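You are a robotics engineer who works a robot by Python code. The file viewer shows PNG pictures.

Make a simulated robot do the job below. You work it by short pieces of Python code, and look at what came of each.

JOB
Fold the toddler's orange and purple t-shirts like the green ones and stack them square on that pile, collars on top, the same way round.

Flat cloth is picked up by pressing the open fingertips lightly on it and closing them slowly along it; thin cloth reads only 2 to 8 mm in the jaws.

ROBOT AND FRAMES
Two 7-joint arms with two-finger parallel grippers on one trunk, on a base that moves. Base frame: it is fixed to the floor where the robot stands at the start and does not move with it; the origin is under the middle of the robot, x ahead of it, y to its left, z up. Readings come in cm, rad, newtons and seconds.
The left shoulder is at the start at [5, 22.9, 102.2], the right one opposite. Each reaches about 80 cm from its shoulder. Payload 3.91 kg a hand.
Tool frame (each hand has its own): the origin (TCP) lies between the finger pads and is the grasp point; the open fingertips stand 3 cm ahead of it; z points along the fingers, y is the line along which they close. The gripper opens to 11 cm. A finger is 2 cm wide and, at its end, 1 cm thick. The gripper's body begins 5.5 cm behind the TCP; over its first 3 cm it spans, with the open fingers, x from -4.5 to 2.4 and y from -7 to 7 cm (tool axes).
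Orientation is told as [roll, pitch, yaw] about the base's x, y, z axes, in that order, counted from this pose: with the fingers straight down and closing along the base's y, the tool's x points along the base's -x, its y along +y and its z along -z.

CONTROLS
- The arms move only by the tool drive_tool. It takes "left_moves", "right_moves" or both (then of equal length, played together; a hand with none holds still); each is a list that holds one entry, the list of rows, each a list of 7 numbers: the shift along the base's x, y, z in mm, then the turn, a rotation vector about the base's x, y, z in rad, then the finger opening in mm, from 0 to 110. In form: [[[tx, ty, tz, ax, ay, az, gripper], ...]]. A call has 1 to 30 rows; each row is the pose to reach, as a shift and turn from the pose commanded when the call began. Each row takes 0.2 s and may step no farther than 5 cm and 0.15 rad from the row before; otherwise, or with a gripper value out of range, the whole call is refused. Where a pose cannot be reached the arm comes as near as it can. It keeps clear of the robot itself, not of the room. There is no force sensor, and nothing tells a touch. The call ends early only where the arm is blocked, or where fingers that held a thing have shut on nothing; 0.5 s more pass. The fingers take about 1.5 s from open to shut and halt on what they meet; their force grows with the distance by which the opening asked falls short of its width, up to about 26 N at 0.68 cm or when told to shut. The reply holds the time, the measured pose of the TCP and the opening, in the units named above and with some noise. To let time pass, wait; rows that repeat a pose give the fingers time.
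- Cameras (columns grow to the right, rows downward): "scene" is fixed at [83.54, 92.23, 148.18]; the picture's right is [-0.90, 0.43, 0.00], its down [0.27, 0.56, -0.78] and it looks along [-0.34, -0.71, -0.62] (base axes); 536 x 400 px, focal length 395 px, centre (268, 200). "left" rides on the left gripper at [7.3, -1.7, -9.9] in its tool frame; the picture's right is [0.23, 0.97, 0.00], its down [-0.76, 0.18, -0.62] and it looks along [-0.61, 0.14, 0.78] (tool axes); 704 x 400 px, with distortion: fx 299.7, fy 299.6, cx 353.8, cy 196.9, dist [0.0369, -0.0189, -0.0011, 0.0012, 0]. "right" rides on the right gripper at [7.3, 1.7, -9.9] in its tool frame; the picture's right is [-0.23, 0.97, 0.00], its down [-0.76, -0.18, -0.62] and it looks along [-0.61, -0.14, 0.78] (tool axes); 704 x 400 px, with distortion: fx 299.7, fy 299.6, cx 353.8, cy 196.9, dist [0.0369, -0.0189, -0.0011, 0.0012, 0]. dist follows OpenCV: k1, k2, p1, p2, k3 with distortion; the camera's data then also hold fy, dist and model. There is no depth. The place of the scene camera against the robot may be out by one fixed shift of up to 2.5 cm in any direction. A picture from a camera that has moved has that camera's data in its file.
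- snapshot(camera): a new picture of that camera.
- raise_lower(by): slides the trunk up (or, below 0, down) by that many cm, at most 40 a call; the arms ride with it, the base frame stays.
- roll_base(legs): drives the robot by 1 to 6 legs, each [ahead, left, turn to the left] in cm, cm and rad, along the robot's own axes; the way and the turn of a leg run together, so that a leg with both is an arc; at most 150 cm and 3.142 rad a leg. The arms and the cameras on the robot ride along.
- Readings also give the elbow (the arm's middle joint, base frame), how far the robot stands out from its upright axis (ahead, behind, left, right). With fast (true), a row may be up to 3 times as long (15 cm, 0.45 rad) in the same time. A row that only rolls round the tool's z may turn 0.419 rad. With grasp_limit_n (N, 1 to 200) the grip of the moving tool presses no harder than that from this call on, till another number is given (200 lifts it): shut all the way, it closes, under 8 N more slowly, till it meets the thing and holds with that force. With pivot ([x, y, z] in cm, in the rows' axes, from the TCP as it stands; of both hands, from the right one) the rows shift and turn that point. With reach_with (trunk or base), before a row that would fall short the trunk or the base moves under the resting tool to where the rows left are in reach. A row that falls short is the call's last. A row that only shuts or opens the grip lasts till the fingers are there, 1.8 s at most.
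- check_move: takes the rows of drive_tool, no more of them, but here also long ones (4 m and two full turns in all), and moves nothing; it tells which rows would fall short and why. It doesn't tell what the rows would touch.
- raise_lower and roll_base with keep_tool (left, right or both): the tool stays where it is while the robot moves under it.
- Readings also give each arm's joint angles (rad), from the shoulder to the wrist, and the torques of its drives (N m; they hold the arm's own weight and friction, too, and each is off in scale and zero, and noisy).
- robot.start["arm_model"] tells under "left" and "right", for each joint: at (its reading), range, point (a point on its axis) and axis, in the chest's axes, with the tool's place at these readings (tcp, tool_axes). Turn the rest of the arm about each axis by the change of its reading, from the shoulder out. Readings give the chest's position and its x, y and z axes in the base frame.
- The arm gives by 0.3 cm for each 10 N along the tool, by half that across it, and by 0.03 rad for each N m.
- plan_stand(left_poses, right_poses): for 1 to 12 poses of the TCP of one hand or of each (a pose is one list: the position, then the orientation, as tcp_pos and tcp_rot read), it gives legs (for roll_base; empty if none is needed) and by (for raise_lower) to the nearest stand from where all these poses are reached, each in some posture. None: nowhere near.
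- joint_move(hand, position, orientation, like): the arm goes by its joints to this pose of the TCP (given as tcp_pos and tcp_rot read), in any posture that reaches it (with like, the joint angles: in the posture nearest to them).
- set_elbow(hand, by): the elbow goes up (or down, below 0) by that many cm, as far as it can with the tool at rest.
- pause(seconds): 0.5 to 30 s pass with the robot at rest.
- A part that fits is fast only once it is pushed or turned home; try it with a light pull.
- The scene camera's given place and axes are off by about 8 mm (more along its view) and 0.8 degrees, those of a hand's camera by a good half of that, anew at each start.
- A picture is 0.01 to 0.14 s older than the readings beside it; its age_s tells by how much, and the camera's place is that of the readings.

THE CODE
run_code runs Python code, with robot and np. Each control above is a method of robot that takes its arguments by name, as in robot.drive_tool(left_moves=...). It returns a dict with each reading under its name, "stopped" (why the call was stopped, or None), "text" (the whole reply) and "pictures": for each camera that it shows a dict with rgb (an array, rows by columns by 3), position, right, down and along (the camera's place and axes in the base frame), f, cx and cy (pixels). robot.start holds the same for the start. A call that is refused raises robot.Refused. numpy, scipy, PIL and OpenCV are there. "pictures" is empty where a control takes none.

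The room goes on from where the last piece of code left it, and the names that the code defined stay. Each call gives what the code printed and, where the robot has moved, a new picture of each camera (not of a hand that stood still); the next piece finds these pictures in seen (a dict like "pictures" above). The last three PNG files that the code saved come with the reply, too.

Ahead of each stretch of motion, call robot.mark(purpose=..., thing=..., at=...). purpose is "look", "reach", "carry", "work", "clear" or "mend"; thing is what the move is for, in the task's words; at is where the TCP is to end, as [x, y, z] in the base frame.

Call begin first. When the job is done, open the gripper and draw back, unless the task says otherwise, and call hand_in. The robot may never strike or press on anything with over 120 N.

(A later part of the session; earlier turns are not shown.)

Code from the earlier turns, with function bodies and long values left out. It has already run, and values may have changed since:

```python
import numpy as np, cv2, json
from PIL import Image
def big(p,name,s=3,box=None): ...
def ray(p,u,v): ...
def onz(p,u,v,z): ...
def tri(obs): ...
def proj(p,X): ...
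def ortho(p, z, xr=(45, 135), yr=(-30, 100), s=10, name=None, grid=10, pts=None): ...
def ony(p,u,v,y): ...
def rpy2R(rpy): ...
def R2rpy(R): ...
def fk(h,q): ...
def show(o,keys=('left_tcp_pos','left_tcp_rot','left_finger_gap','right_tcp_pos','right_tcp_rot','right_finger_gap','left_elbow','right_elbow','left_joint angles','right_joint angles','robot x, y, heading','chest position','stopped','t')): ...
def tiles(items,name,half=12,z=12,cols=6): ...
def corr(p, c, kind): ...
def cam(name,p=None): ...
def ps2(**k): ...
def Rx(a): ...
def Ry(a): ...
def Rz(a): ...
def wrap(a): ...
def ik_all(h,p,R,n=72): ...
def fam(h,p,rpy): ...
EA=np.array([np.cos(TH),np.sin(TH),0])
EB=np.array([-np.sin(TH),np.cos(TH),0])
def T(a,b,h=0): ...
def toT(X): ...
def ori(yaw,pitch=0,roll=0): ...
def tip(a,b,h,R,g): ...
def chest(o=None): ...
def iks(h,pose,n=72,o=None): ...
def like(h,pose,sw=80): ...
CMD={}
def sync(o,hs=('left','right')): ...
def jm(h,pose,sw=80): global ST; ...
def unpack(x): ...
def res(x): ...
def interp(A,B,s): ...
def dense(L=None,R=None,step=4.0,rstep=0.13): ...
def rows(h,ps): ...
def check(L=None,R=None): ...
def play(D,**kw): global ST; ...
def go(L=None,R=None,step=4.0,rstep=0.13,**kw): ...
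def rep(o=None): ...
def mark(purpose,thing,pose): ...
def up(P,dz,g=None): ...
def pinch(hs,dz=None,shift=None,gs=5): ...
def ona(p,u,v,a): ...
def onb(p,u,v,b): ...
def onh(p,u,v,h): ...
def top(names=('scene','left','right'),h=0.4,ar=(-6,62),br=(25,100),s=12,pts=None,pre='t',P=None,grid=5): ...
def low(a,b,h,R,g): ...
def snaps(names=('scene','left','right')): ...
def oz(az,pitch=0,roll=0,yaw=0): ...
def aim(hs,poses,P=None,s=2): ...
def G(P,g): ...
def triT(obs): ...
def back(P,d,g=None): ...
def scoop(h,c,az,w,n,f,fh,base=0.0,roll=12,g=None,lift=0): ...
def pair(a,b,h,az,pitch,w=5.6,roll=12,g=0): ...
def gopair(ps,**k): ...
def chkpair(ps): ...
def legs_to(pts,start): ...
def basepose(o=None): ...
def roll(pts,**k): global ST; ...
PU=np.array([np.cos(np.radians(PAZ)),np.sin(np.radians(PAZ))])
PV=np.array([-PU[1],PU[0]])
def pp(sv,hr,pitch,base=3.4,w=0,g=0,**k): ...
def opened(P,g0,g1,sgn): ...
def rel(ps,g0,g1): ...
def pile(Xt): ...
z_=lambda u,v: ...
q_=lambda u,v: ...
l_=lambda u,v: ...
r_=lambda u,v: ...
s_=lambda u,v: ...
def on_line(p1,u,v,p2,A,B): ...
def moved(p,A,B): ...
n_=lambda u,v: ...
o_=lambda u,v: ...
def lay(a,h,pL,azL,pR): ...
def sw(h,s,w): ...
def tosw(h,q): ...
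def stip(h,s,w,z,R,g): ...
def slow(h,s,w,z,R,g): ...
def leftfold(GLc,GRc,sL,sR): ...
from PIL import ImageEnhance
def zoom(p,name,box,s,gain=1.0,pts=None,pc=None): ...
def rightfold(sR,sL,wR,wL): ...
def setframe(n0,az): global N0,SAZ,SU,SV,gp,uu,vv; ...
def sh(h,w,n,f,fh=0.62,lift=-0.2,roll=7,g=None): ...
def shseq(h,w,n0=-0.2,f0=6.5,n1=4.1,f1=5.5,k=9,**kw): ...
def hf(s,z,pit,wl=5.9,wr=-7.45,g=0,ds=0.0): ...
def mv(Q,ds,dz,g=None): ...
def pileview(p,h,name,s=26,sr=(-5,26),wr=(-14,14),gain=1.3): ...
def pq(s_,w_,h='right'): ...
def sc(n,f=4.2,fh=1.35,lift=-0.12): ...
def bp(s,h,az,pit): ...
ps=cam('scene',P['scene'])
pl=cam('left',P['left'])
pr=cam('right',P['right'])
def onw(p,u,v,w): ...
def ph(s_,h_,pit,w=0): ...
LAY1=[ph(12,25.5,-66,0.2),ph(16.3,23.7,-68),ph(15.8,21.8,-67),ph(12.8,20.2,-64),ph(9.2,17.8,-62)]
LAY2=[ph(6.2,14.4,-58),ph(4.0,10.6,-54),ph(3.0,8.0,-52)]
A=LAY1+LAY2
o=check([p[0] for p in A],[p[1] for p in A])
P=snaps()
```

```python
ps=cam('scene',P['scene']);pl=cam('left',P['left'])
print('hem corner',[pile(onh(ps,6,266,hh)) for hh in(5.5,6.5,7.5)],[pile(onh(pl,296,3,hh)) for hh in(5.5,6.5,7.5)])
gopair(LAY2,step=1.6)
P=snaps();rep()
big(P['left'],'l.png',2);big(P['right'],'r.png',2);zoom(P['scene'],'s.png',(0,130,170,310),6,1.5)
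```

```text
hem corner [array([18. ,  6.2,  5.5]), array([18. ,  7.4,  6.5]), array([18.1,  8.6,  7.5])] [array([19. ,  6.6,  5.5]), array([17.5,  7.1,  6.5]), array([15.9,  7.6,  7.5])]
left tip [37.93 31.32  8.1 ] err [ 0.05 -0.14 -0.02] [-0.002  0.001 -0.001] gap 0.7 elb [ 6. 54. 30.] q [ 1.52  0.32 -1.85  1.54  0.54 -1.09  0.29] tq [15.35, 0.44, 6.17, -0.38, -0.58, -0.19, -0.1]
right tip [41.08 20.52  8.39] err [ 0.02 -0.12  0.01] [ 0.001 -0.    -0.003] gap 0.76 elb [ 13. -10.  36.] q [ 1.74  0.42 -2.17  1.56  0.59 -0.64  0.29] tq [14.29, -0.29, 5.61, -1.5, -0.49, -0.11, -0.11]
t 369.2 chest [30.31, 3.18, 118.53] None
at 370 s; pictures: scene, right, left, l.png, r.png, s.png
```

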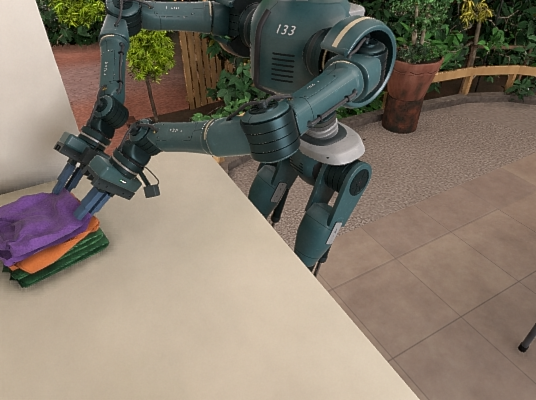

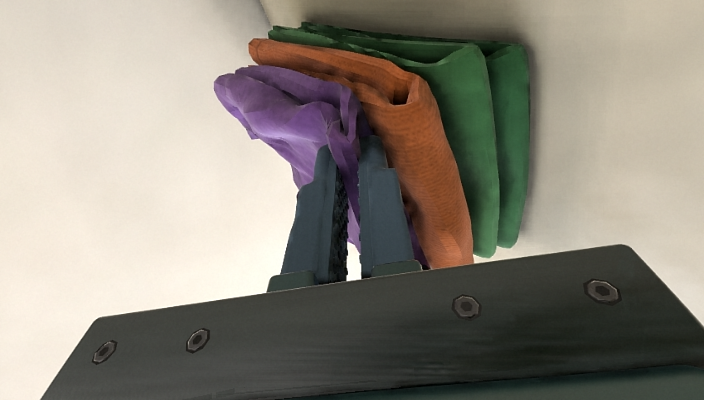

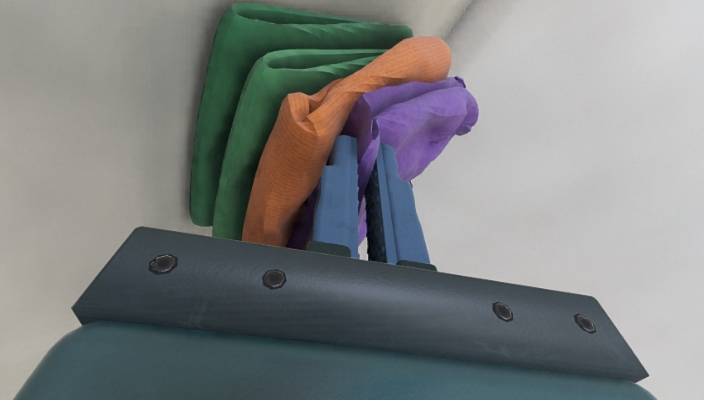

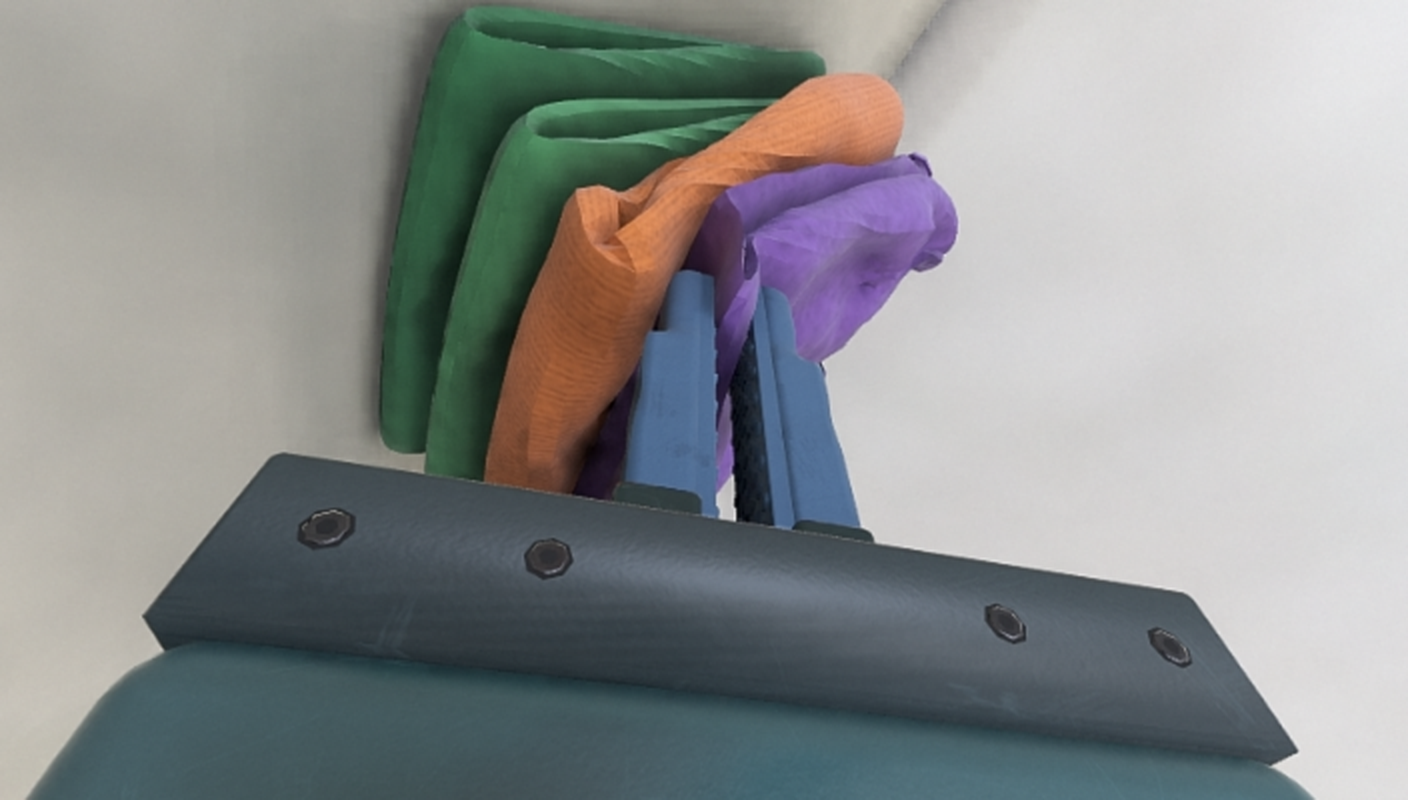

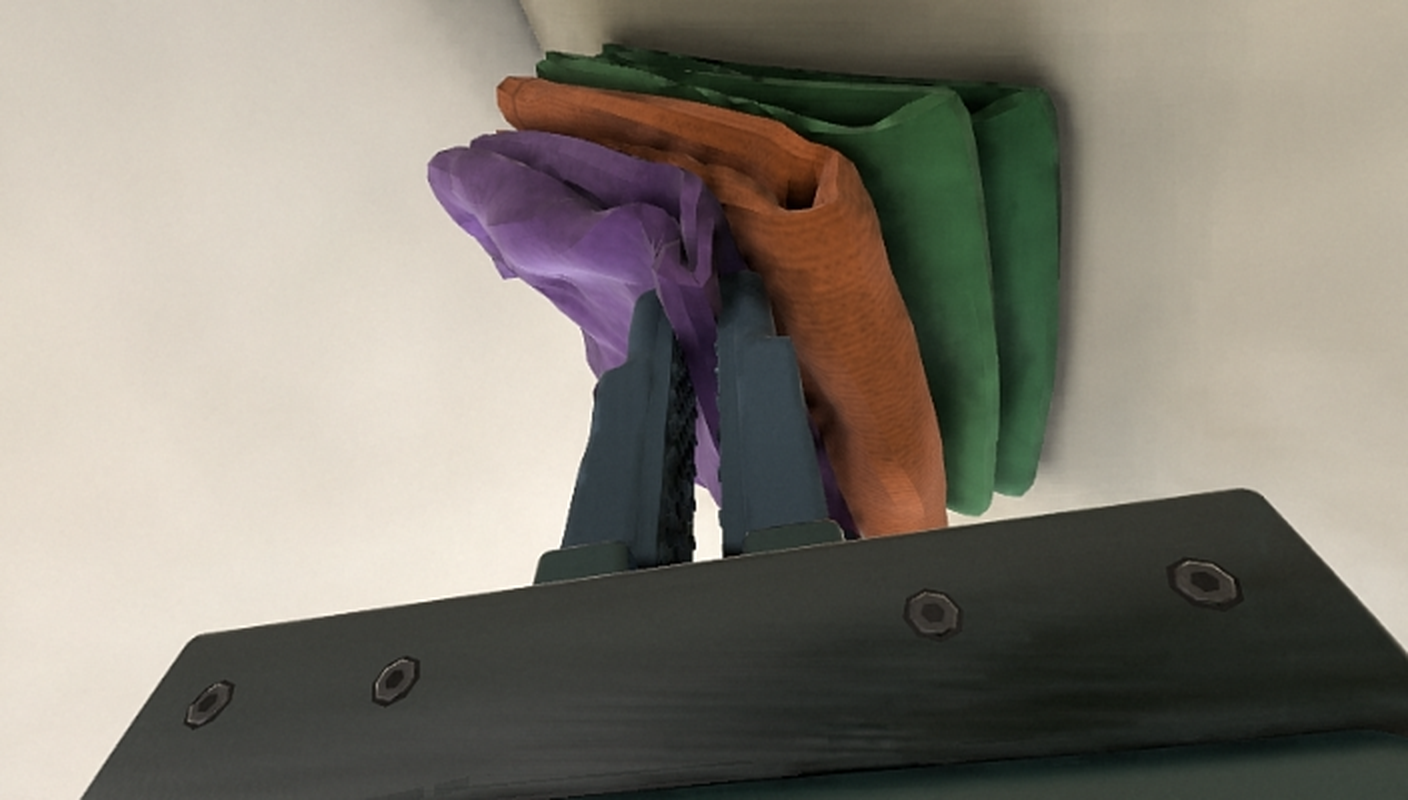

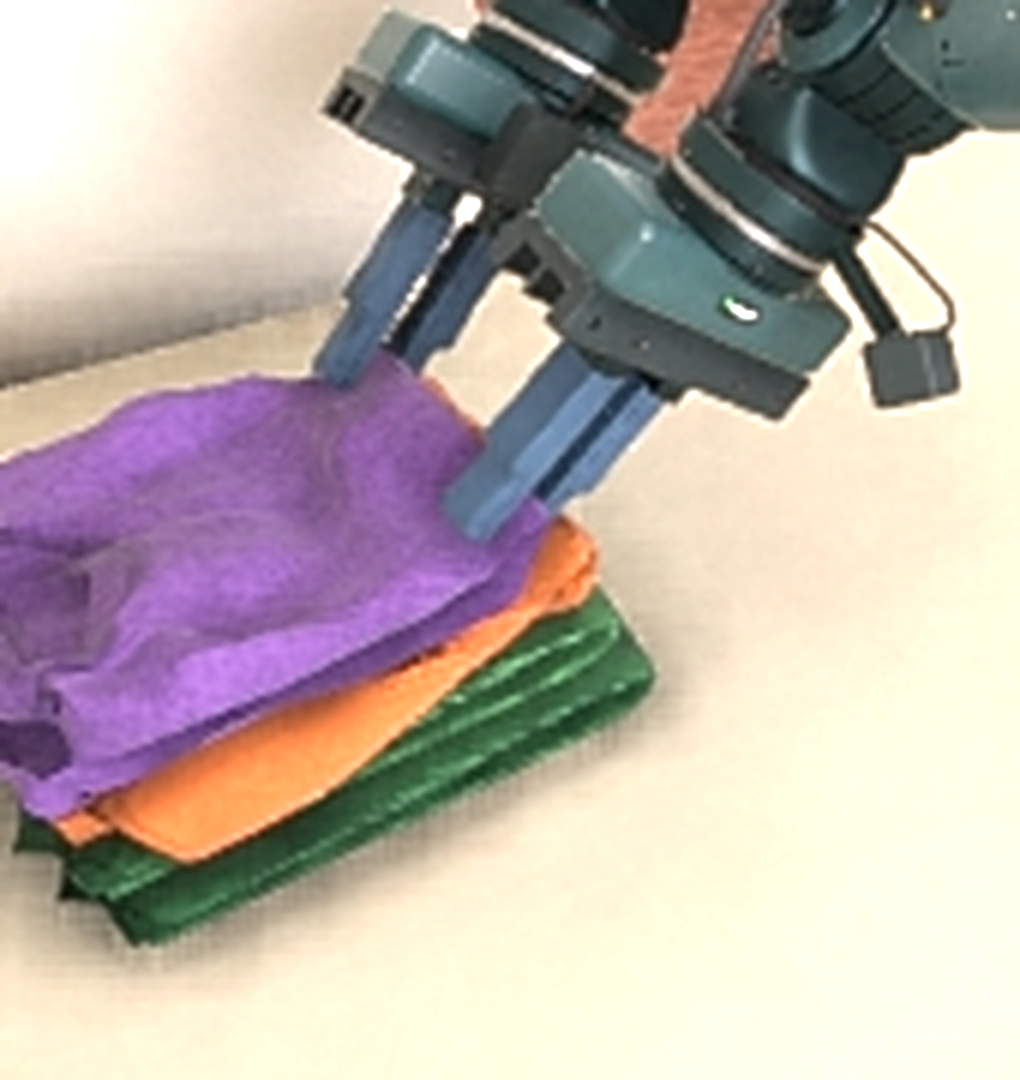

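```python
pl=cam('left',P['left']);pr=cam('right',P['right']);ps=cam('scene',P['scene'])
def onjaw(p,h,u,v):
    o,d=ray(p,u,v);X,R,g=CMD[h];n=R[:,1];t=((X-o)@n)/(d@n);return pile(toT(o+t*d))
def ons(p,u,v,s_):
    o,d=ray(p,u,v);PU3=PU[0]*EA+PU[1]*EB;t=(s_-pile(toT(o))[0])/(d@PU3);return pile(toT(o+t*d))
print('cams',pile(toT(pl['position'])),pile(toT(pr['position'])))
for nm,uv,ss in(('green bot',(236,4),(0.5,1)),('green top',(268,52),(0.5,1)),('orange',(292,94),(0,1)),('purple crease',(374,122),(1,2,3)),('purple low',(364,96),(3,4,5)),('purple hem',(460,77),(17,18)),('orange sh',(440,38),(12,14,16)),('green far',(411,29),(17.5,18.5))):
    print('L',nm,[ons(pl,*uv,s_) for s_ in ss])
for nm,uv,ss in(('green bot',(520,44),(0.5,1)),('green top',(474,44),(0.5,1)),('orange',(414,74),(0,1)),('purple crease',(345,135),(1,2,3)),('purple low',(345,85),(3,4,5)),('purple hem',(240,68),(17,18)),('purple sh',(215,82),(17,18)),('orange hem',(251,42),(17,18.5)),('green far',(271,32),(17.5,18.5))):
    print('R',nm,[ons(pr,*uv,s_) for s_ in ss])
pileview(ps,8.0,'p.png')
```

```text
cams [-8.8 14.4 12.9] [ -7.6 -14.2  12.9]
L green bot [array([0.5, 8.8, 0.5]), array([ 1. ,  8.5, -0.2])]
L green top [array([0.5, 8. , 2.9]), array([1. , 7.7, 2.4])]
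L orange [array([0. , 7.6, 5.2]), array([1. , 6.9, 4.4])]
L purple crease [array([1. , 8.6, 8.7]), array([2. , 8. , 8.2]), array([3. , 7.4, 7.8])]
L purple low [array([3. , 8.1, 6.7]), array([4. , 7.5, 6.2]), array([5. , 7. , 5.7])]
L purple hem [array([17. ,  7.2,  6.6]), array([18. ,  7. ,  6.3])]
L orange sh [array([12. ,  9.7,  5.2]), array([14. ,  9.3,  4.5]), array([16. ,  8.8,  3.8])]
L green far [array([17.5,  7.8,  0.5]), array([18.5,  7.5,  0.1])]
R green bot [array([ 0.5, -6.1, -0.8]), array([ 1. , -5.6, -1.7])]
R green top [array([ 0.5, -8. ,  2.4]), array([ 1. , -7.6,  1.7])]
R orange [array([ 0. , -9.2,  6.2]), array([ 1. , -8.5,  5.3])]
R purple crease [array([ 1. , -8.5,  9.1]), array([ 2. , -7.9,  8.7]), array([ 3. , -7.2,  8.2])]
R purple low [array([ 3. , -9. ,  7.2]), array([ 4. , -8.5,  6.6]), array([ 5. , -8. ,  6.1])]
R purple hem [array([17. , -8.4,  7. ]), array([18. , -8.2,  6.8])]
R purple sh [array([17. , -8.7,  9.2]), array([18. , -8.4,  9. ])]
R orange hem [array([17. , -9.4,  5.2]), array([18.5, -9.1,  4.8])]
R green far [array([17.5, -9.1,  3.3]), array([18.5, -8.9,  2.9])]
at 370 s; pictures: p.png
```

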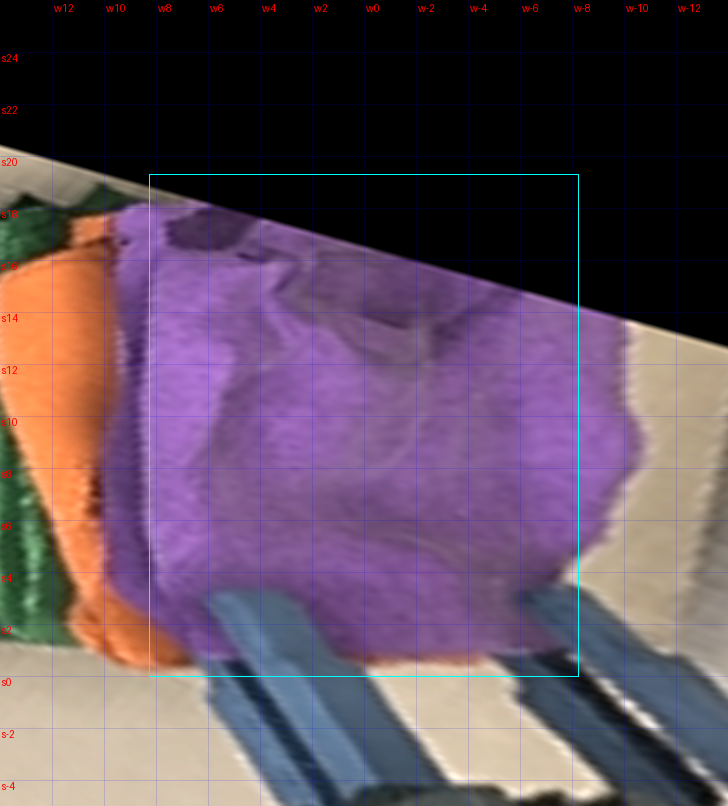

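```python
A0=ph(2.5,8.1,-52,0.1)
seq=[A0,rel(A0,8,16),rel(A0,8,26),rel(A0,8,26),rel(ph(0.2,8.4,-52,0.1),8,26),rel(ph(-2.8,9.3,-50,0.1),8,26)]
END=pp(-8,17,-22,base=0,g=40,w=0);END=[(END[0][0]+(PV[0]*EA+PV[1]*EB)*3,END[0][1],40),(END[1][0]-(PV[0]*EA+PV[1]*EB)*3,END[1][1],40)]
o=check([p[0] for p in seq+[END]],[p[1] for p in seq+[END]])
if 'every row' in o['text']:
    gopair(seq[:1],step=1)
    mark('clear','folded purple t-shirt',END[1])
    gopair(seq[1:]+[END],step=[2,2,2,1.2,1.6,3.5])
P=snaps();rep()
big(P['left'],'l.png',2);big(P['right'],'r.png',2);zoom(P['scene'],'s.png',(0,160,140,300),8,1.5)
```

```text
every row is in reach
left tip [26.5  31.47 17.17] err [ 0.03 -0.13  0.05] [-0.     0.003 -0.002] gap 4.02 elb [ 3. 60. 37.] q [ 1.76  0.51 -1.65  1.77  1.38 -1.28 -0.11] tq [12.71, -0.21, 6.52, -1.47, -0.23, 0.13, -0.12]
right tip [31.2  14.82 17.46] err [ 0.03 -0.15  0.08] [ 0.004 -0.002 -0.003] gap 4.05 elb [  9. -16.  44.] q [ 2.05  0.63 -2.07  1.72  1.75 -0.93 -0.62] tq [12.39, -1.69, 5.67, -2.21, -0.28, 0.39, 0.03]
t 377.2 chest [30.34, 3.2, 118.48] None
at 377 s; pictures: scene, right, left, l.png, r.png, s.png
```

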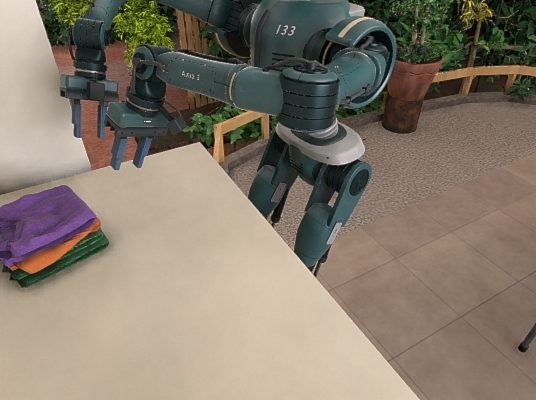

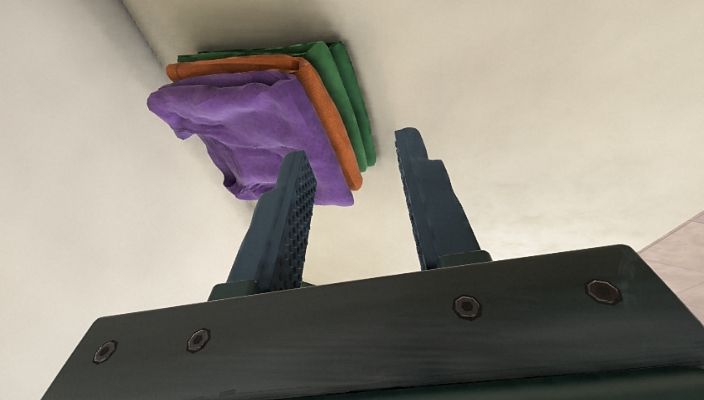

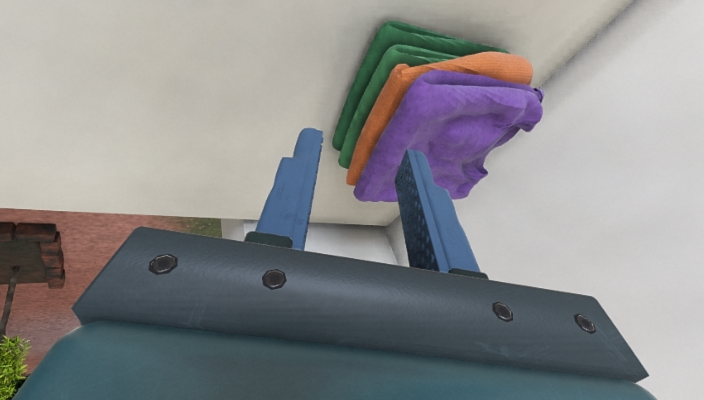

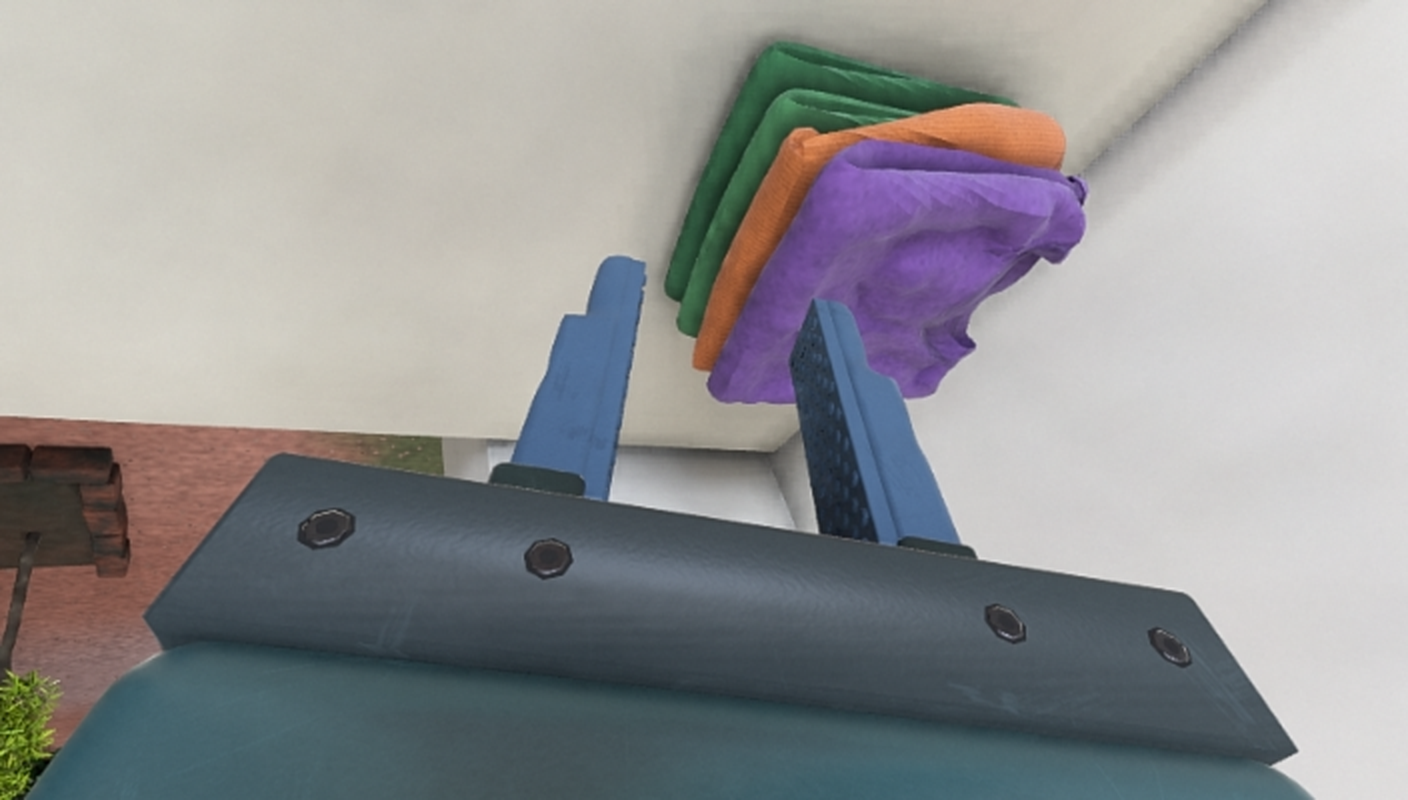

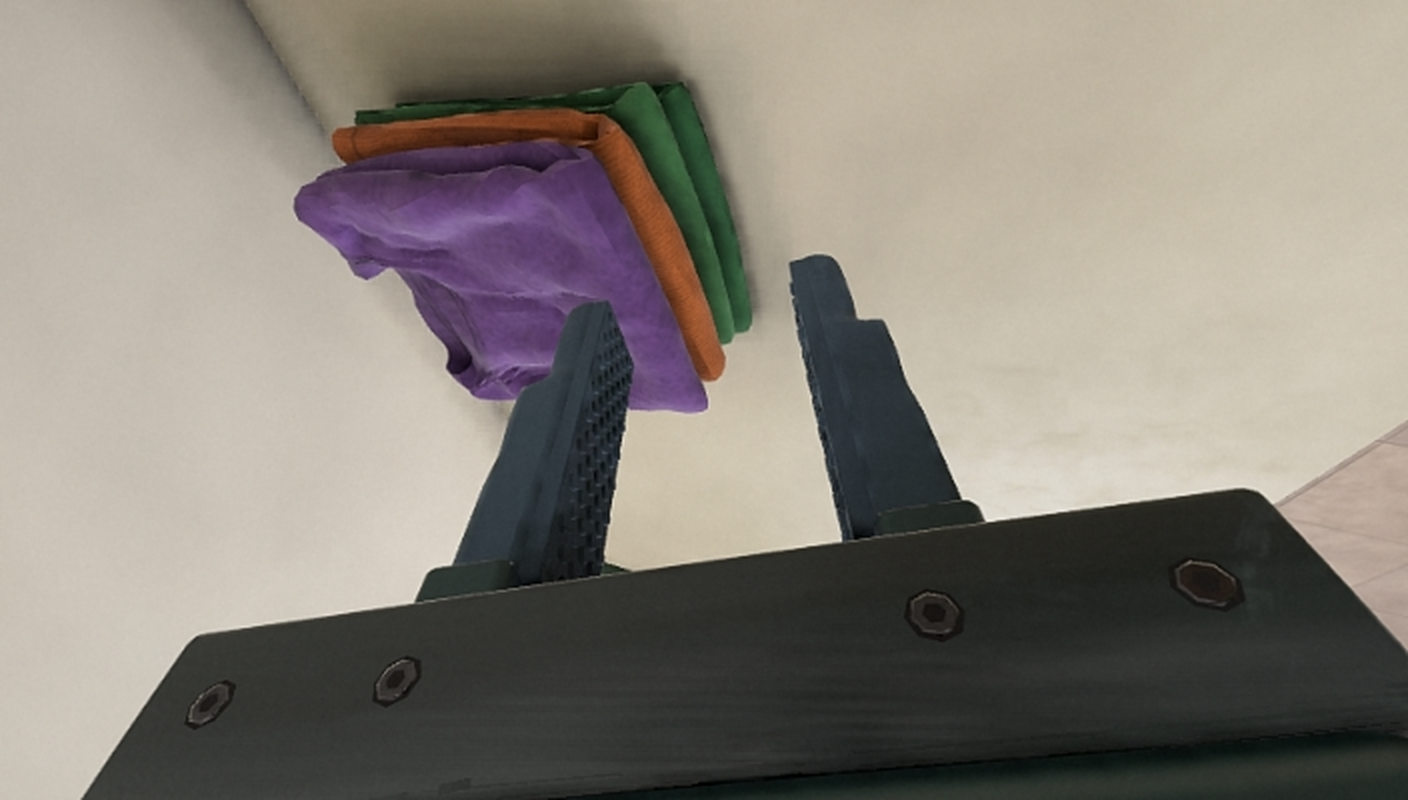

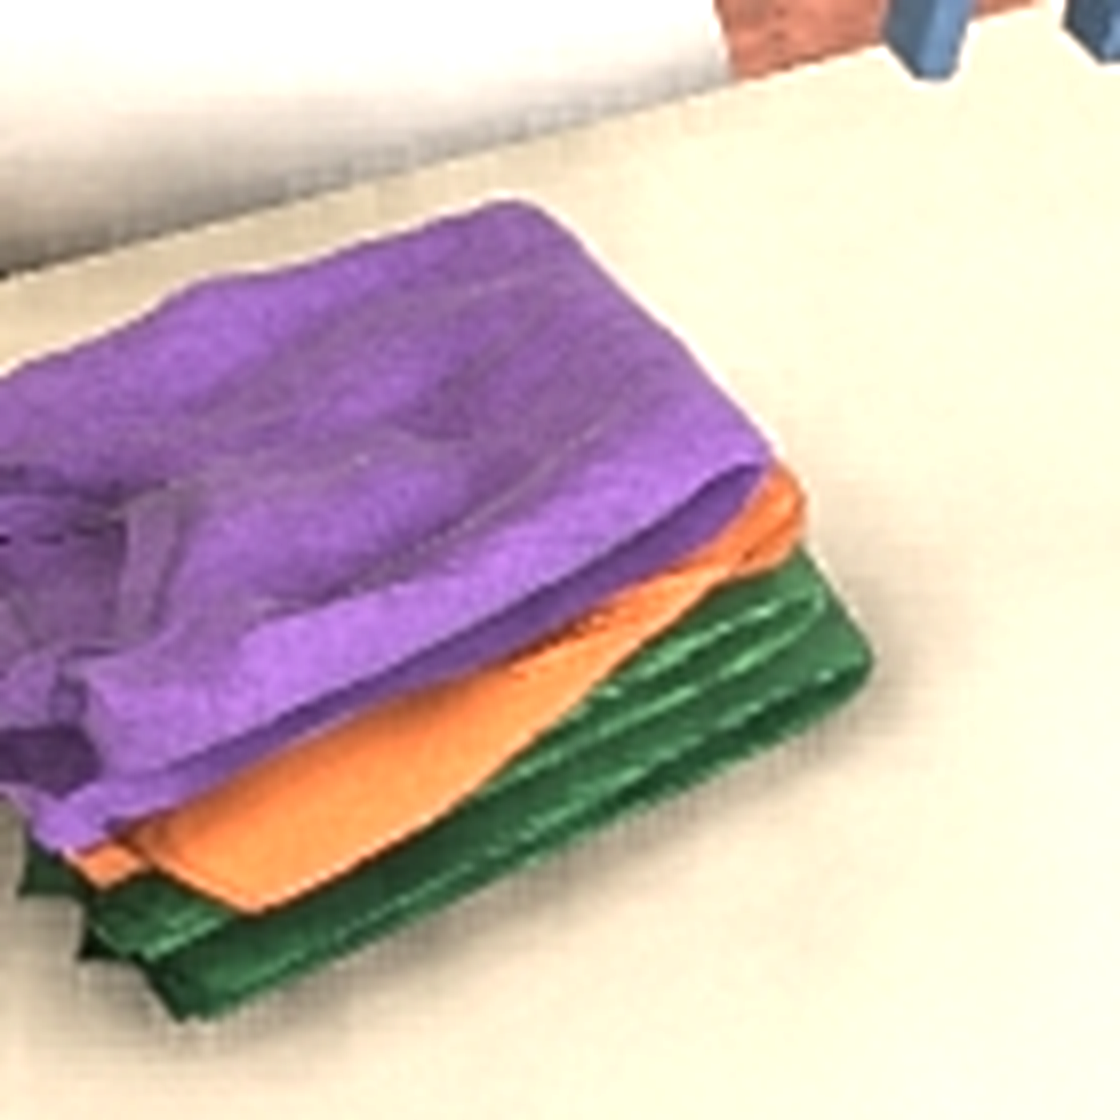

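```python
pl=cam('left',P['left']);pr=cam('right',P['right']);ps=cam('scene',P['scene'])
print(pile(toT(pl['position'])),pile(toT(pr['position'])))
pileview(pl,8.3,'pl.png',gain=1.2);pileview(pr,8.3,'pr.png',gain=1.5)
imL=Image.fromarray(P['left']['rgb']).crop((400,60,560,215)).resize((800,775),Image.LANCZOS)
imR=Image.fromarray(P['right']['rgb']).crop((135,60,295,215)).resize((800,775),Image.LANCZOS)
I=Image.new('RGB',(1600,775));I.paste(ImageEnhance.Brightness(imL).enhance(1.3),(0,0));I.paste(ImageEnhance.Brightness(imR).enhance(1.6),(800,0));I.save('z.png')
```

```text
[-15.   18.5  26.8] [-14.  -18.3  26.5]
at 377 s; pictures: pl.png, pr.png, z.png
```

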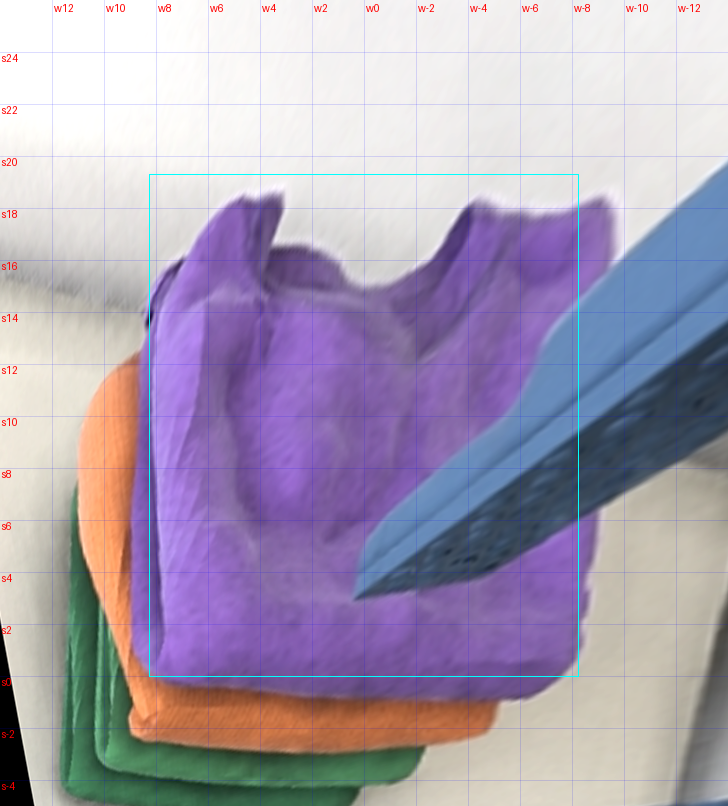

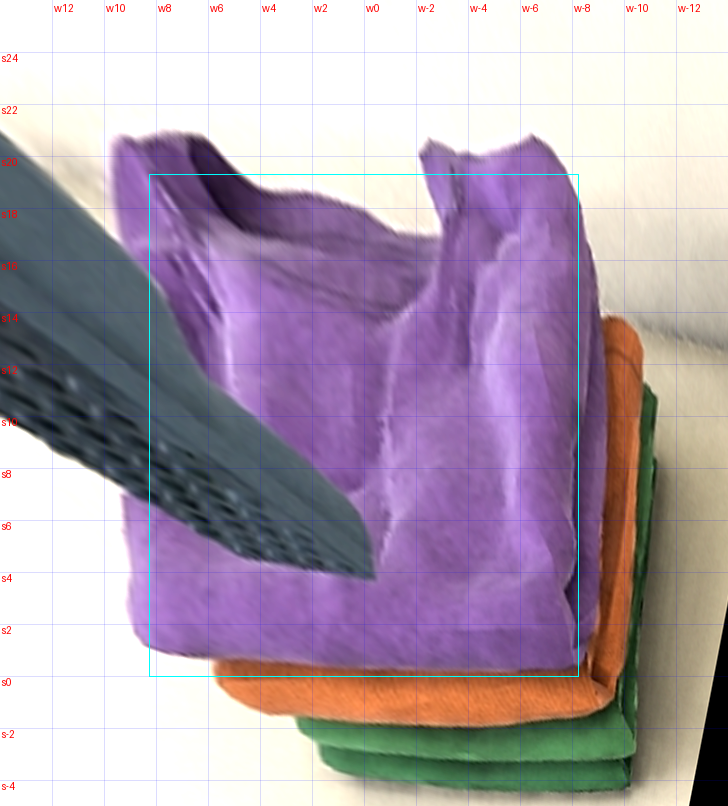

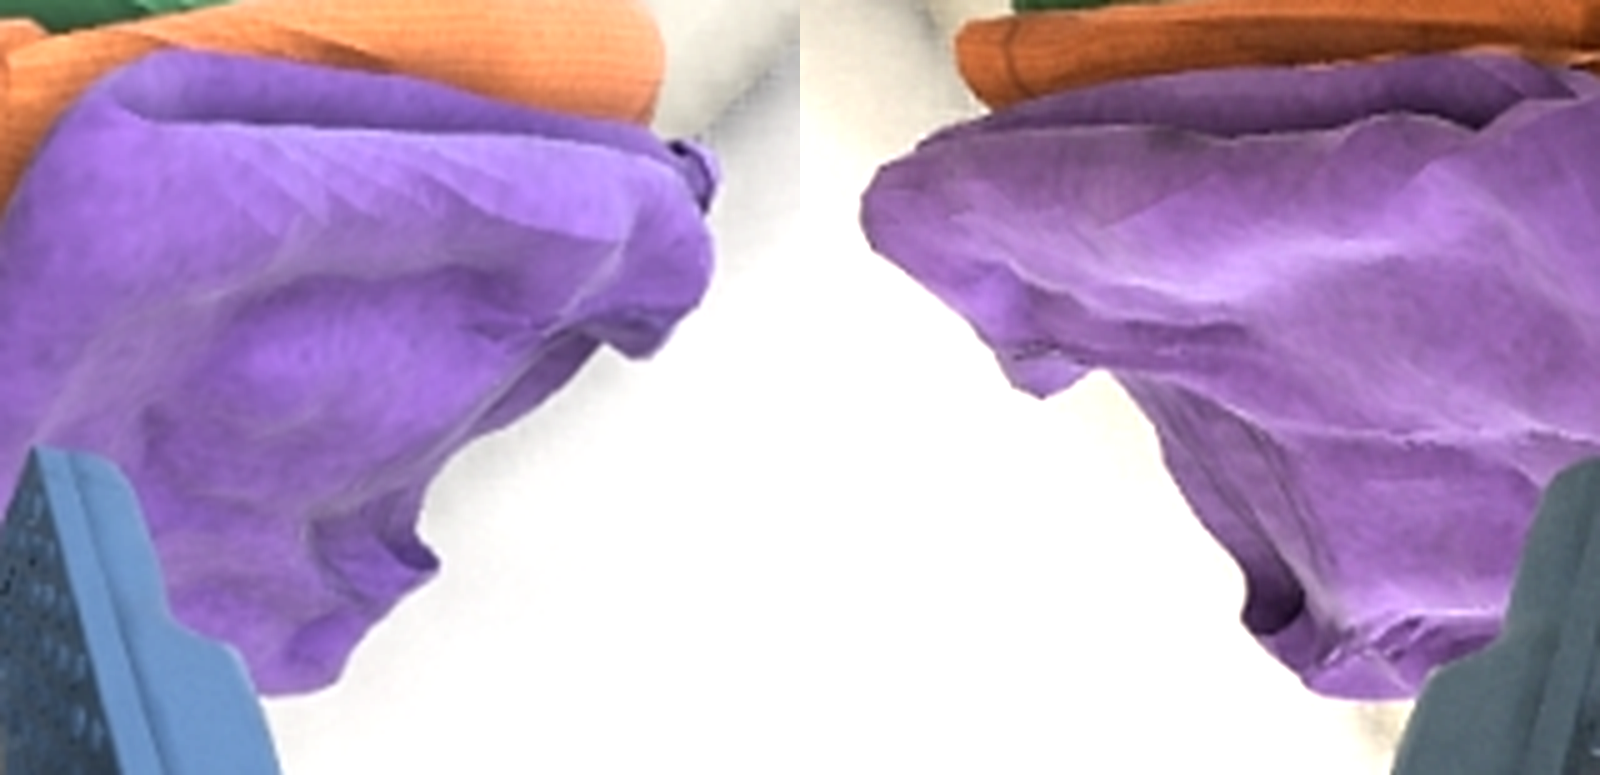

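```python
def pc(sc_,hc,pit=-42,g=10,w=0.1):
    a=np.radians(-pit);return pp(sc_+1.3*np.cos(a),hc+1.3*np.sin(a)+0.19,pit,base=0,g=g,w=w)
ok=None
for pit in(-42,-45,-48):
    seq=[pc(4,15,-34,16),pc(11.3,12.8,pit),pc(13.8,10.8,pit),pc(15.3,9.0,pit),pc(16.3,7.6,pit),pc(16.8,7.4,pit),pc(16.8,7.4,pit),pc(16.2,11.5,pit),pc(7,16,-36,24)]
    o=check([p[0] for p in seq],[p[1] for p in seq])
    if 'every row' in o['text']: ok=seq;break
if ok:
    mark('work','shoulders of the purple t-shirt, smoothed down',ok[5][1])
    gopair(ok[:7],step=[4,4,2.5,1.3,1.0,1,1])
    rep();P1=snaps();zoom(P1['scene'],'s1.png',(0,160,140,300),6,1.5)
    mark('clear','folded purple t-shirt',ok[-1][1])
    gopair(ok[7:],step=[2.2,4])
P=snaps();rep()
zoom(P['scene'],'s.png',(0,160,140,300),6,1.5)
I=Image.new('RGB',(1408,800));I.paste(Image.fromarray(P['left']['rgb']).crop((250,0,602,400)).resize((704,800),Image.LANCZOS),(0,0));I.paste(Image.fromarray(P['right']['rgb']).crop((100,0,452,400)).resize((704,800),Image.LANCZOS),(704,0));ImageEnhance.Brightness(I).enhance(1.25).save('z.png')
```

```text
right hand would fall short: row 5, 6, 7, 8 (row 5: the arm is stretched; short by 1.5 cm and 0.0 rad; another posture of the arm reaches the last pose; with reach_with the robot looks for a place from which the rows are in reach)
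right hand would fall short: row 5, 6, 7 (row 5: the arm is stretched; short by 0.3 cm and 0.0 rad; another posture of the arm reaches the last pose; with reach_with the robot looks for a place from which the rows are in reach)
every row is in reach
left tip [52.01 35.21  8.65] err [-0.05 -0.06 -0.03] [ 0.    -0.003 -0.   ] gap 1.0 elb [ 8. 45. 29.] q [ 1.45 -0.   -1.74  0.56  1.03 -0.68 -0.44] tq [17.56, 0.37, 2.9, -0.72, -0.42, 0.44, -0.02]
right tip [55.19 24.26  8.87] err [-0.04 -0.17 -0.06] [-0.005 -0.002  0.002] gap 1.05 elb [12.  7. 28.] q [ 1.43 -0.12 -1.73  0.18  1.7  -0.55 -1.31] tq [17.93, -1.08, 0.8, -0.37, -0.14, 0.85, 0.0]
t 380.4 chest [30.32, 3.19, 118.54] None
left tip [42.79 32.76 17.03] err [ 0.04 -0.08 -0.04] [0.    0.004 0.002] gap 2.38 elb [ 6. 52. 35.] q [ 1.66  0.26 -1.66  1.16  1.2  -1.08 -0.35] tq [15.79, 0.08, 5.78, -1.3, -0.32, 0.41, -0.13]
right tip [46.01 21.9  17.27] err [ 0.08 -0.11 -0.07] [-0.    -0.004  0.002] gap 2.4 elb [13. -6. 39.] q [ 1.83  0.28 -2.    1.09  1.69 -0.77 -0.78] tq [16.09, -0.55, 5.45, -2.29, -0.14, 0.44, -0.09]
t 382.0 chest [30.35, 3.2, 118.45] None
at 382 s; pictures: scene, right, left, s1.png, s.png, z.png
```

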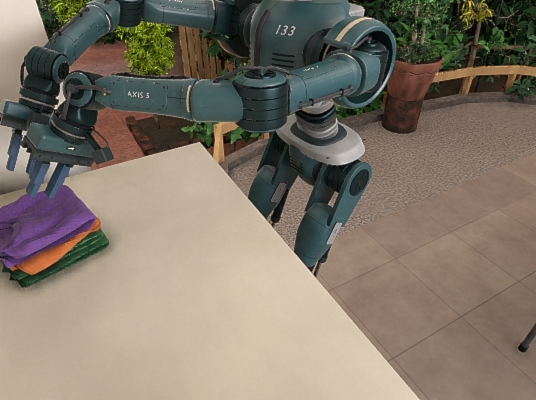

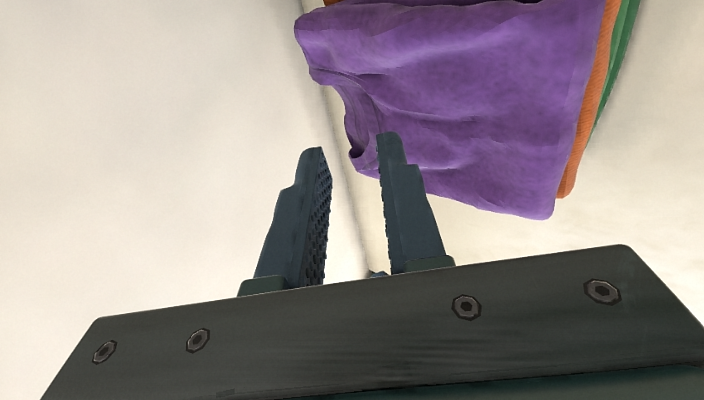

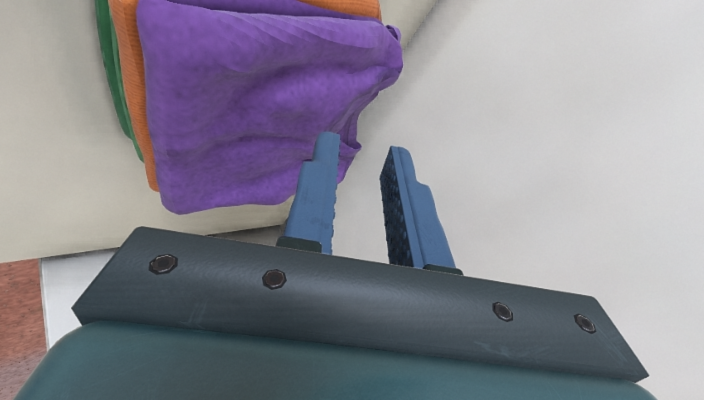

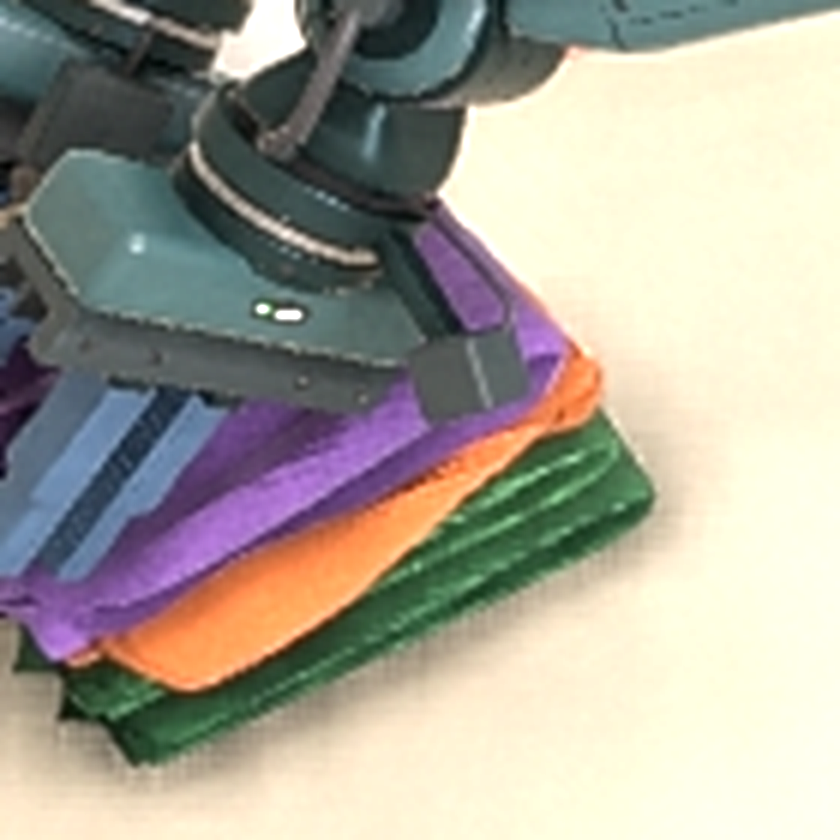

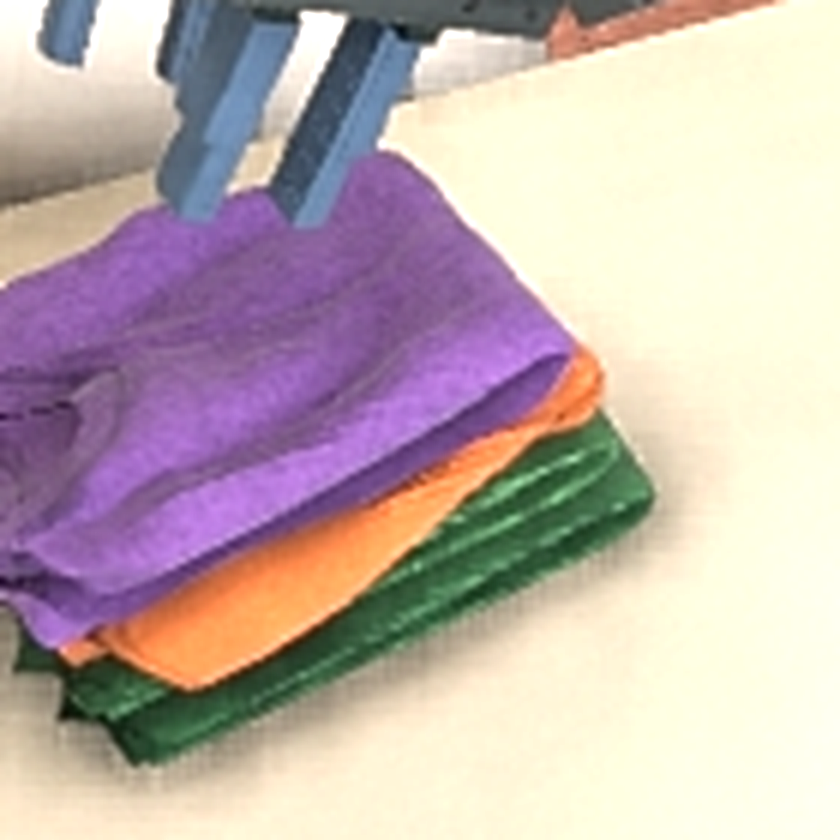

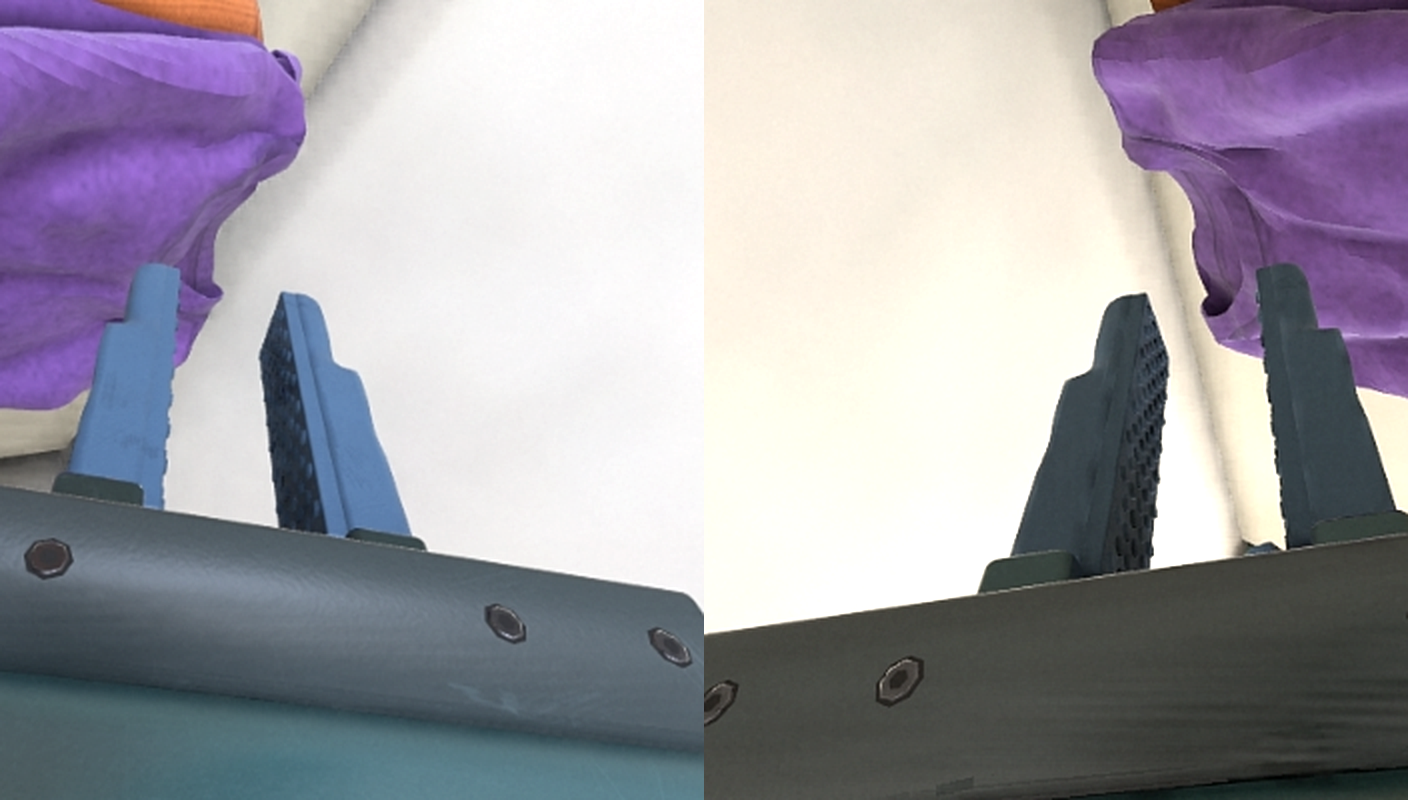

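```python
pl=cam('left',P['left']);pr=cam('right',P['right']);ps=cam('scene',P['scene'])
print(pile(toT(pl['position'])),pile(toT(pr['position'])))
pileview(pl,8.3,'pl.png',gain=1.2);pileview(pr,8.3,'pr.png',gain=1.4);pileview(ps,8.3,'ps.png',gain=1.4)
```

```text
[-1.5 15.1 24.7] [ -0.3 -14.8  24.5]
at 382 s; pictures: pl.png, pr.png, ps.png
```

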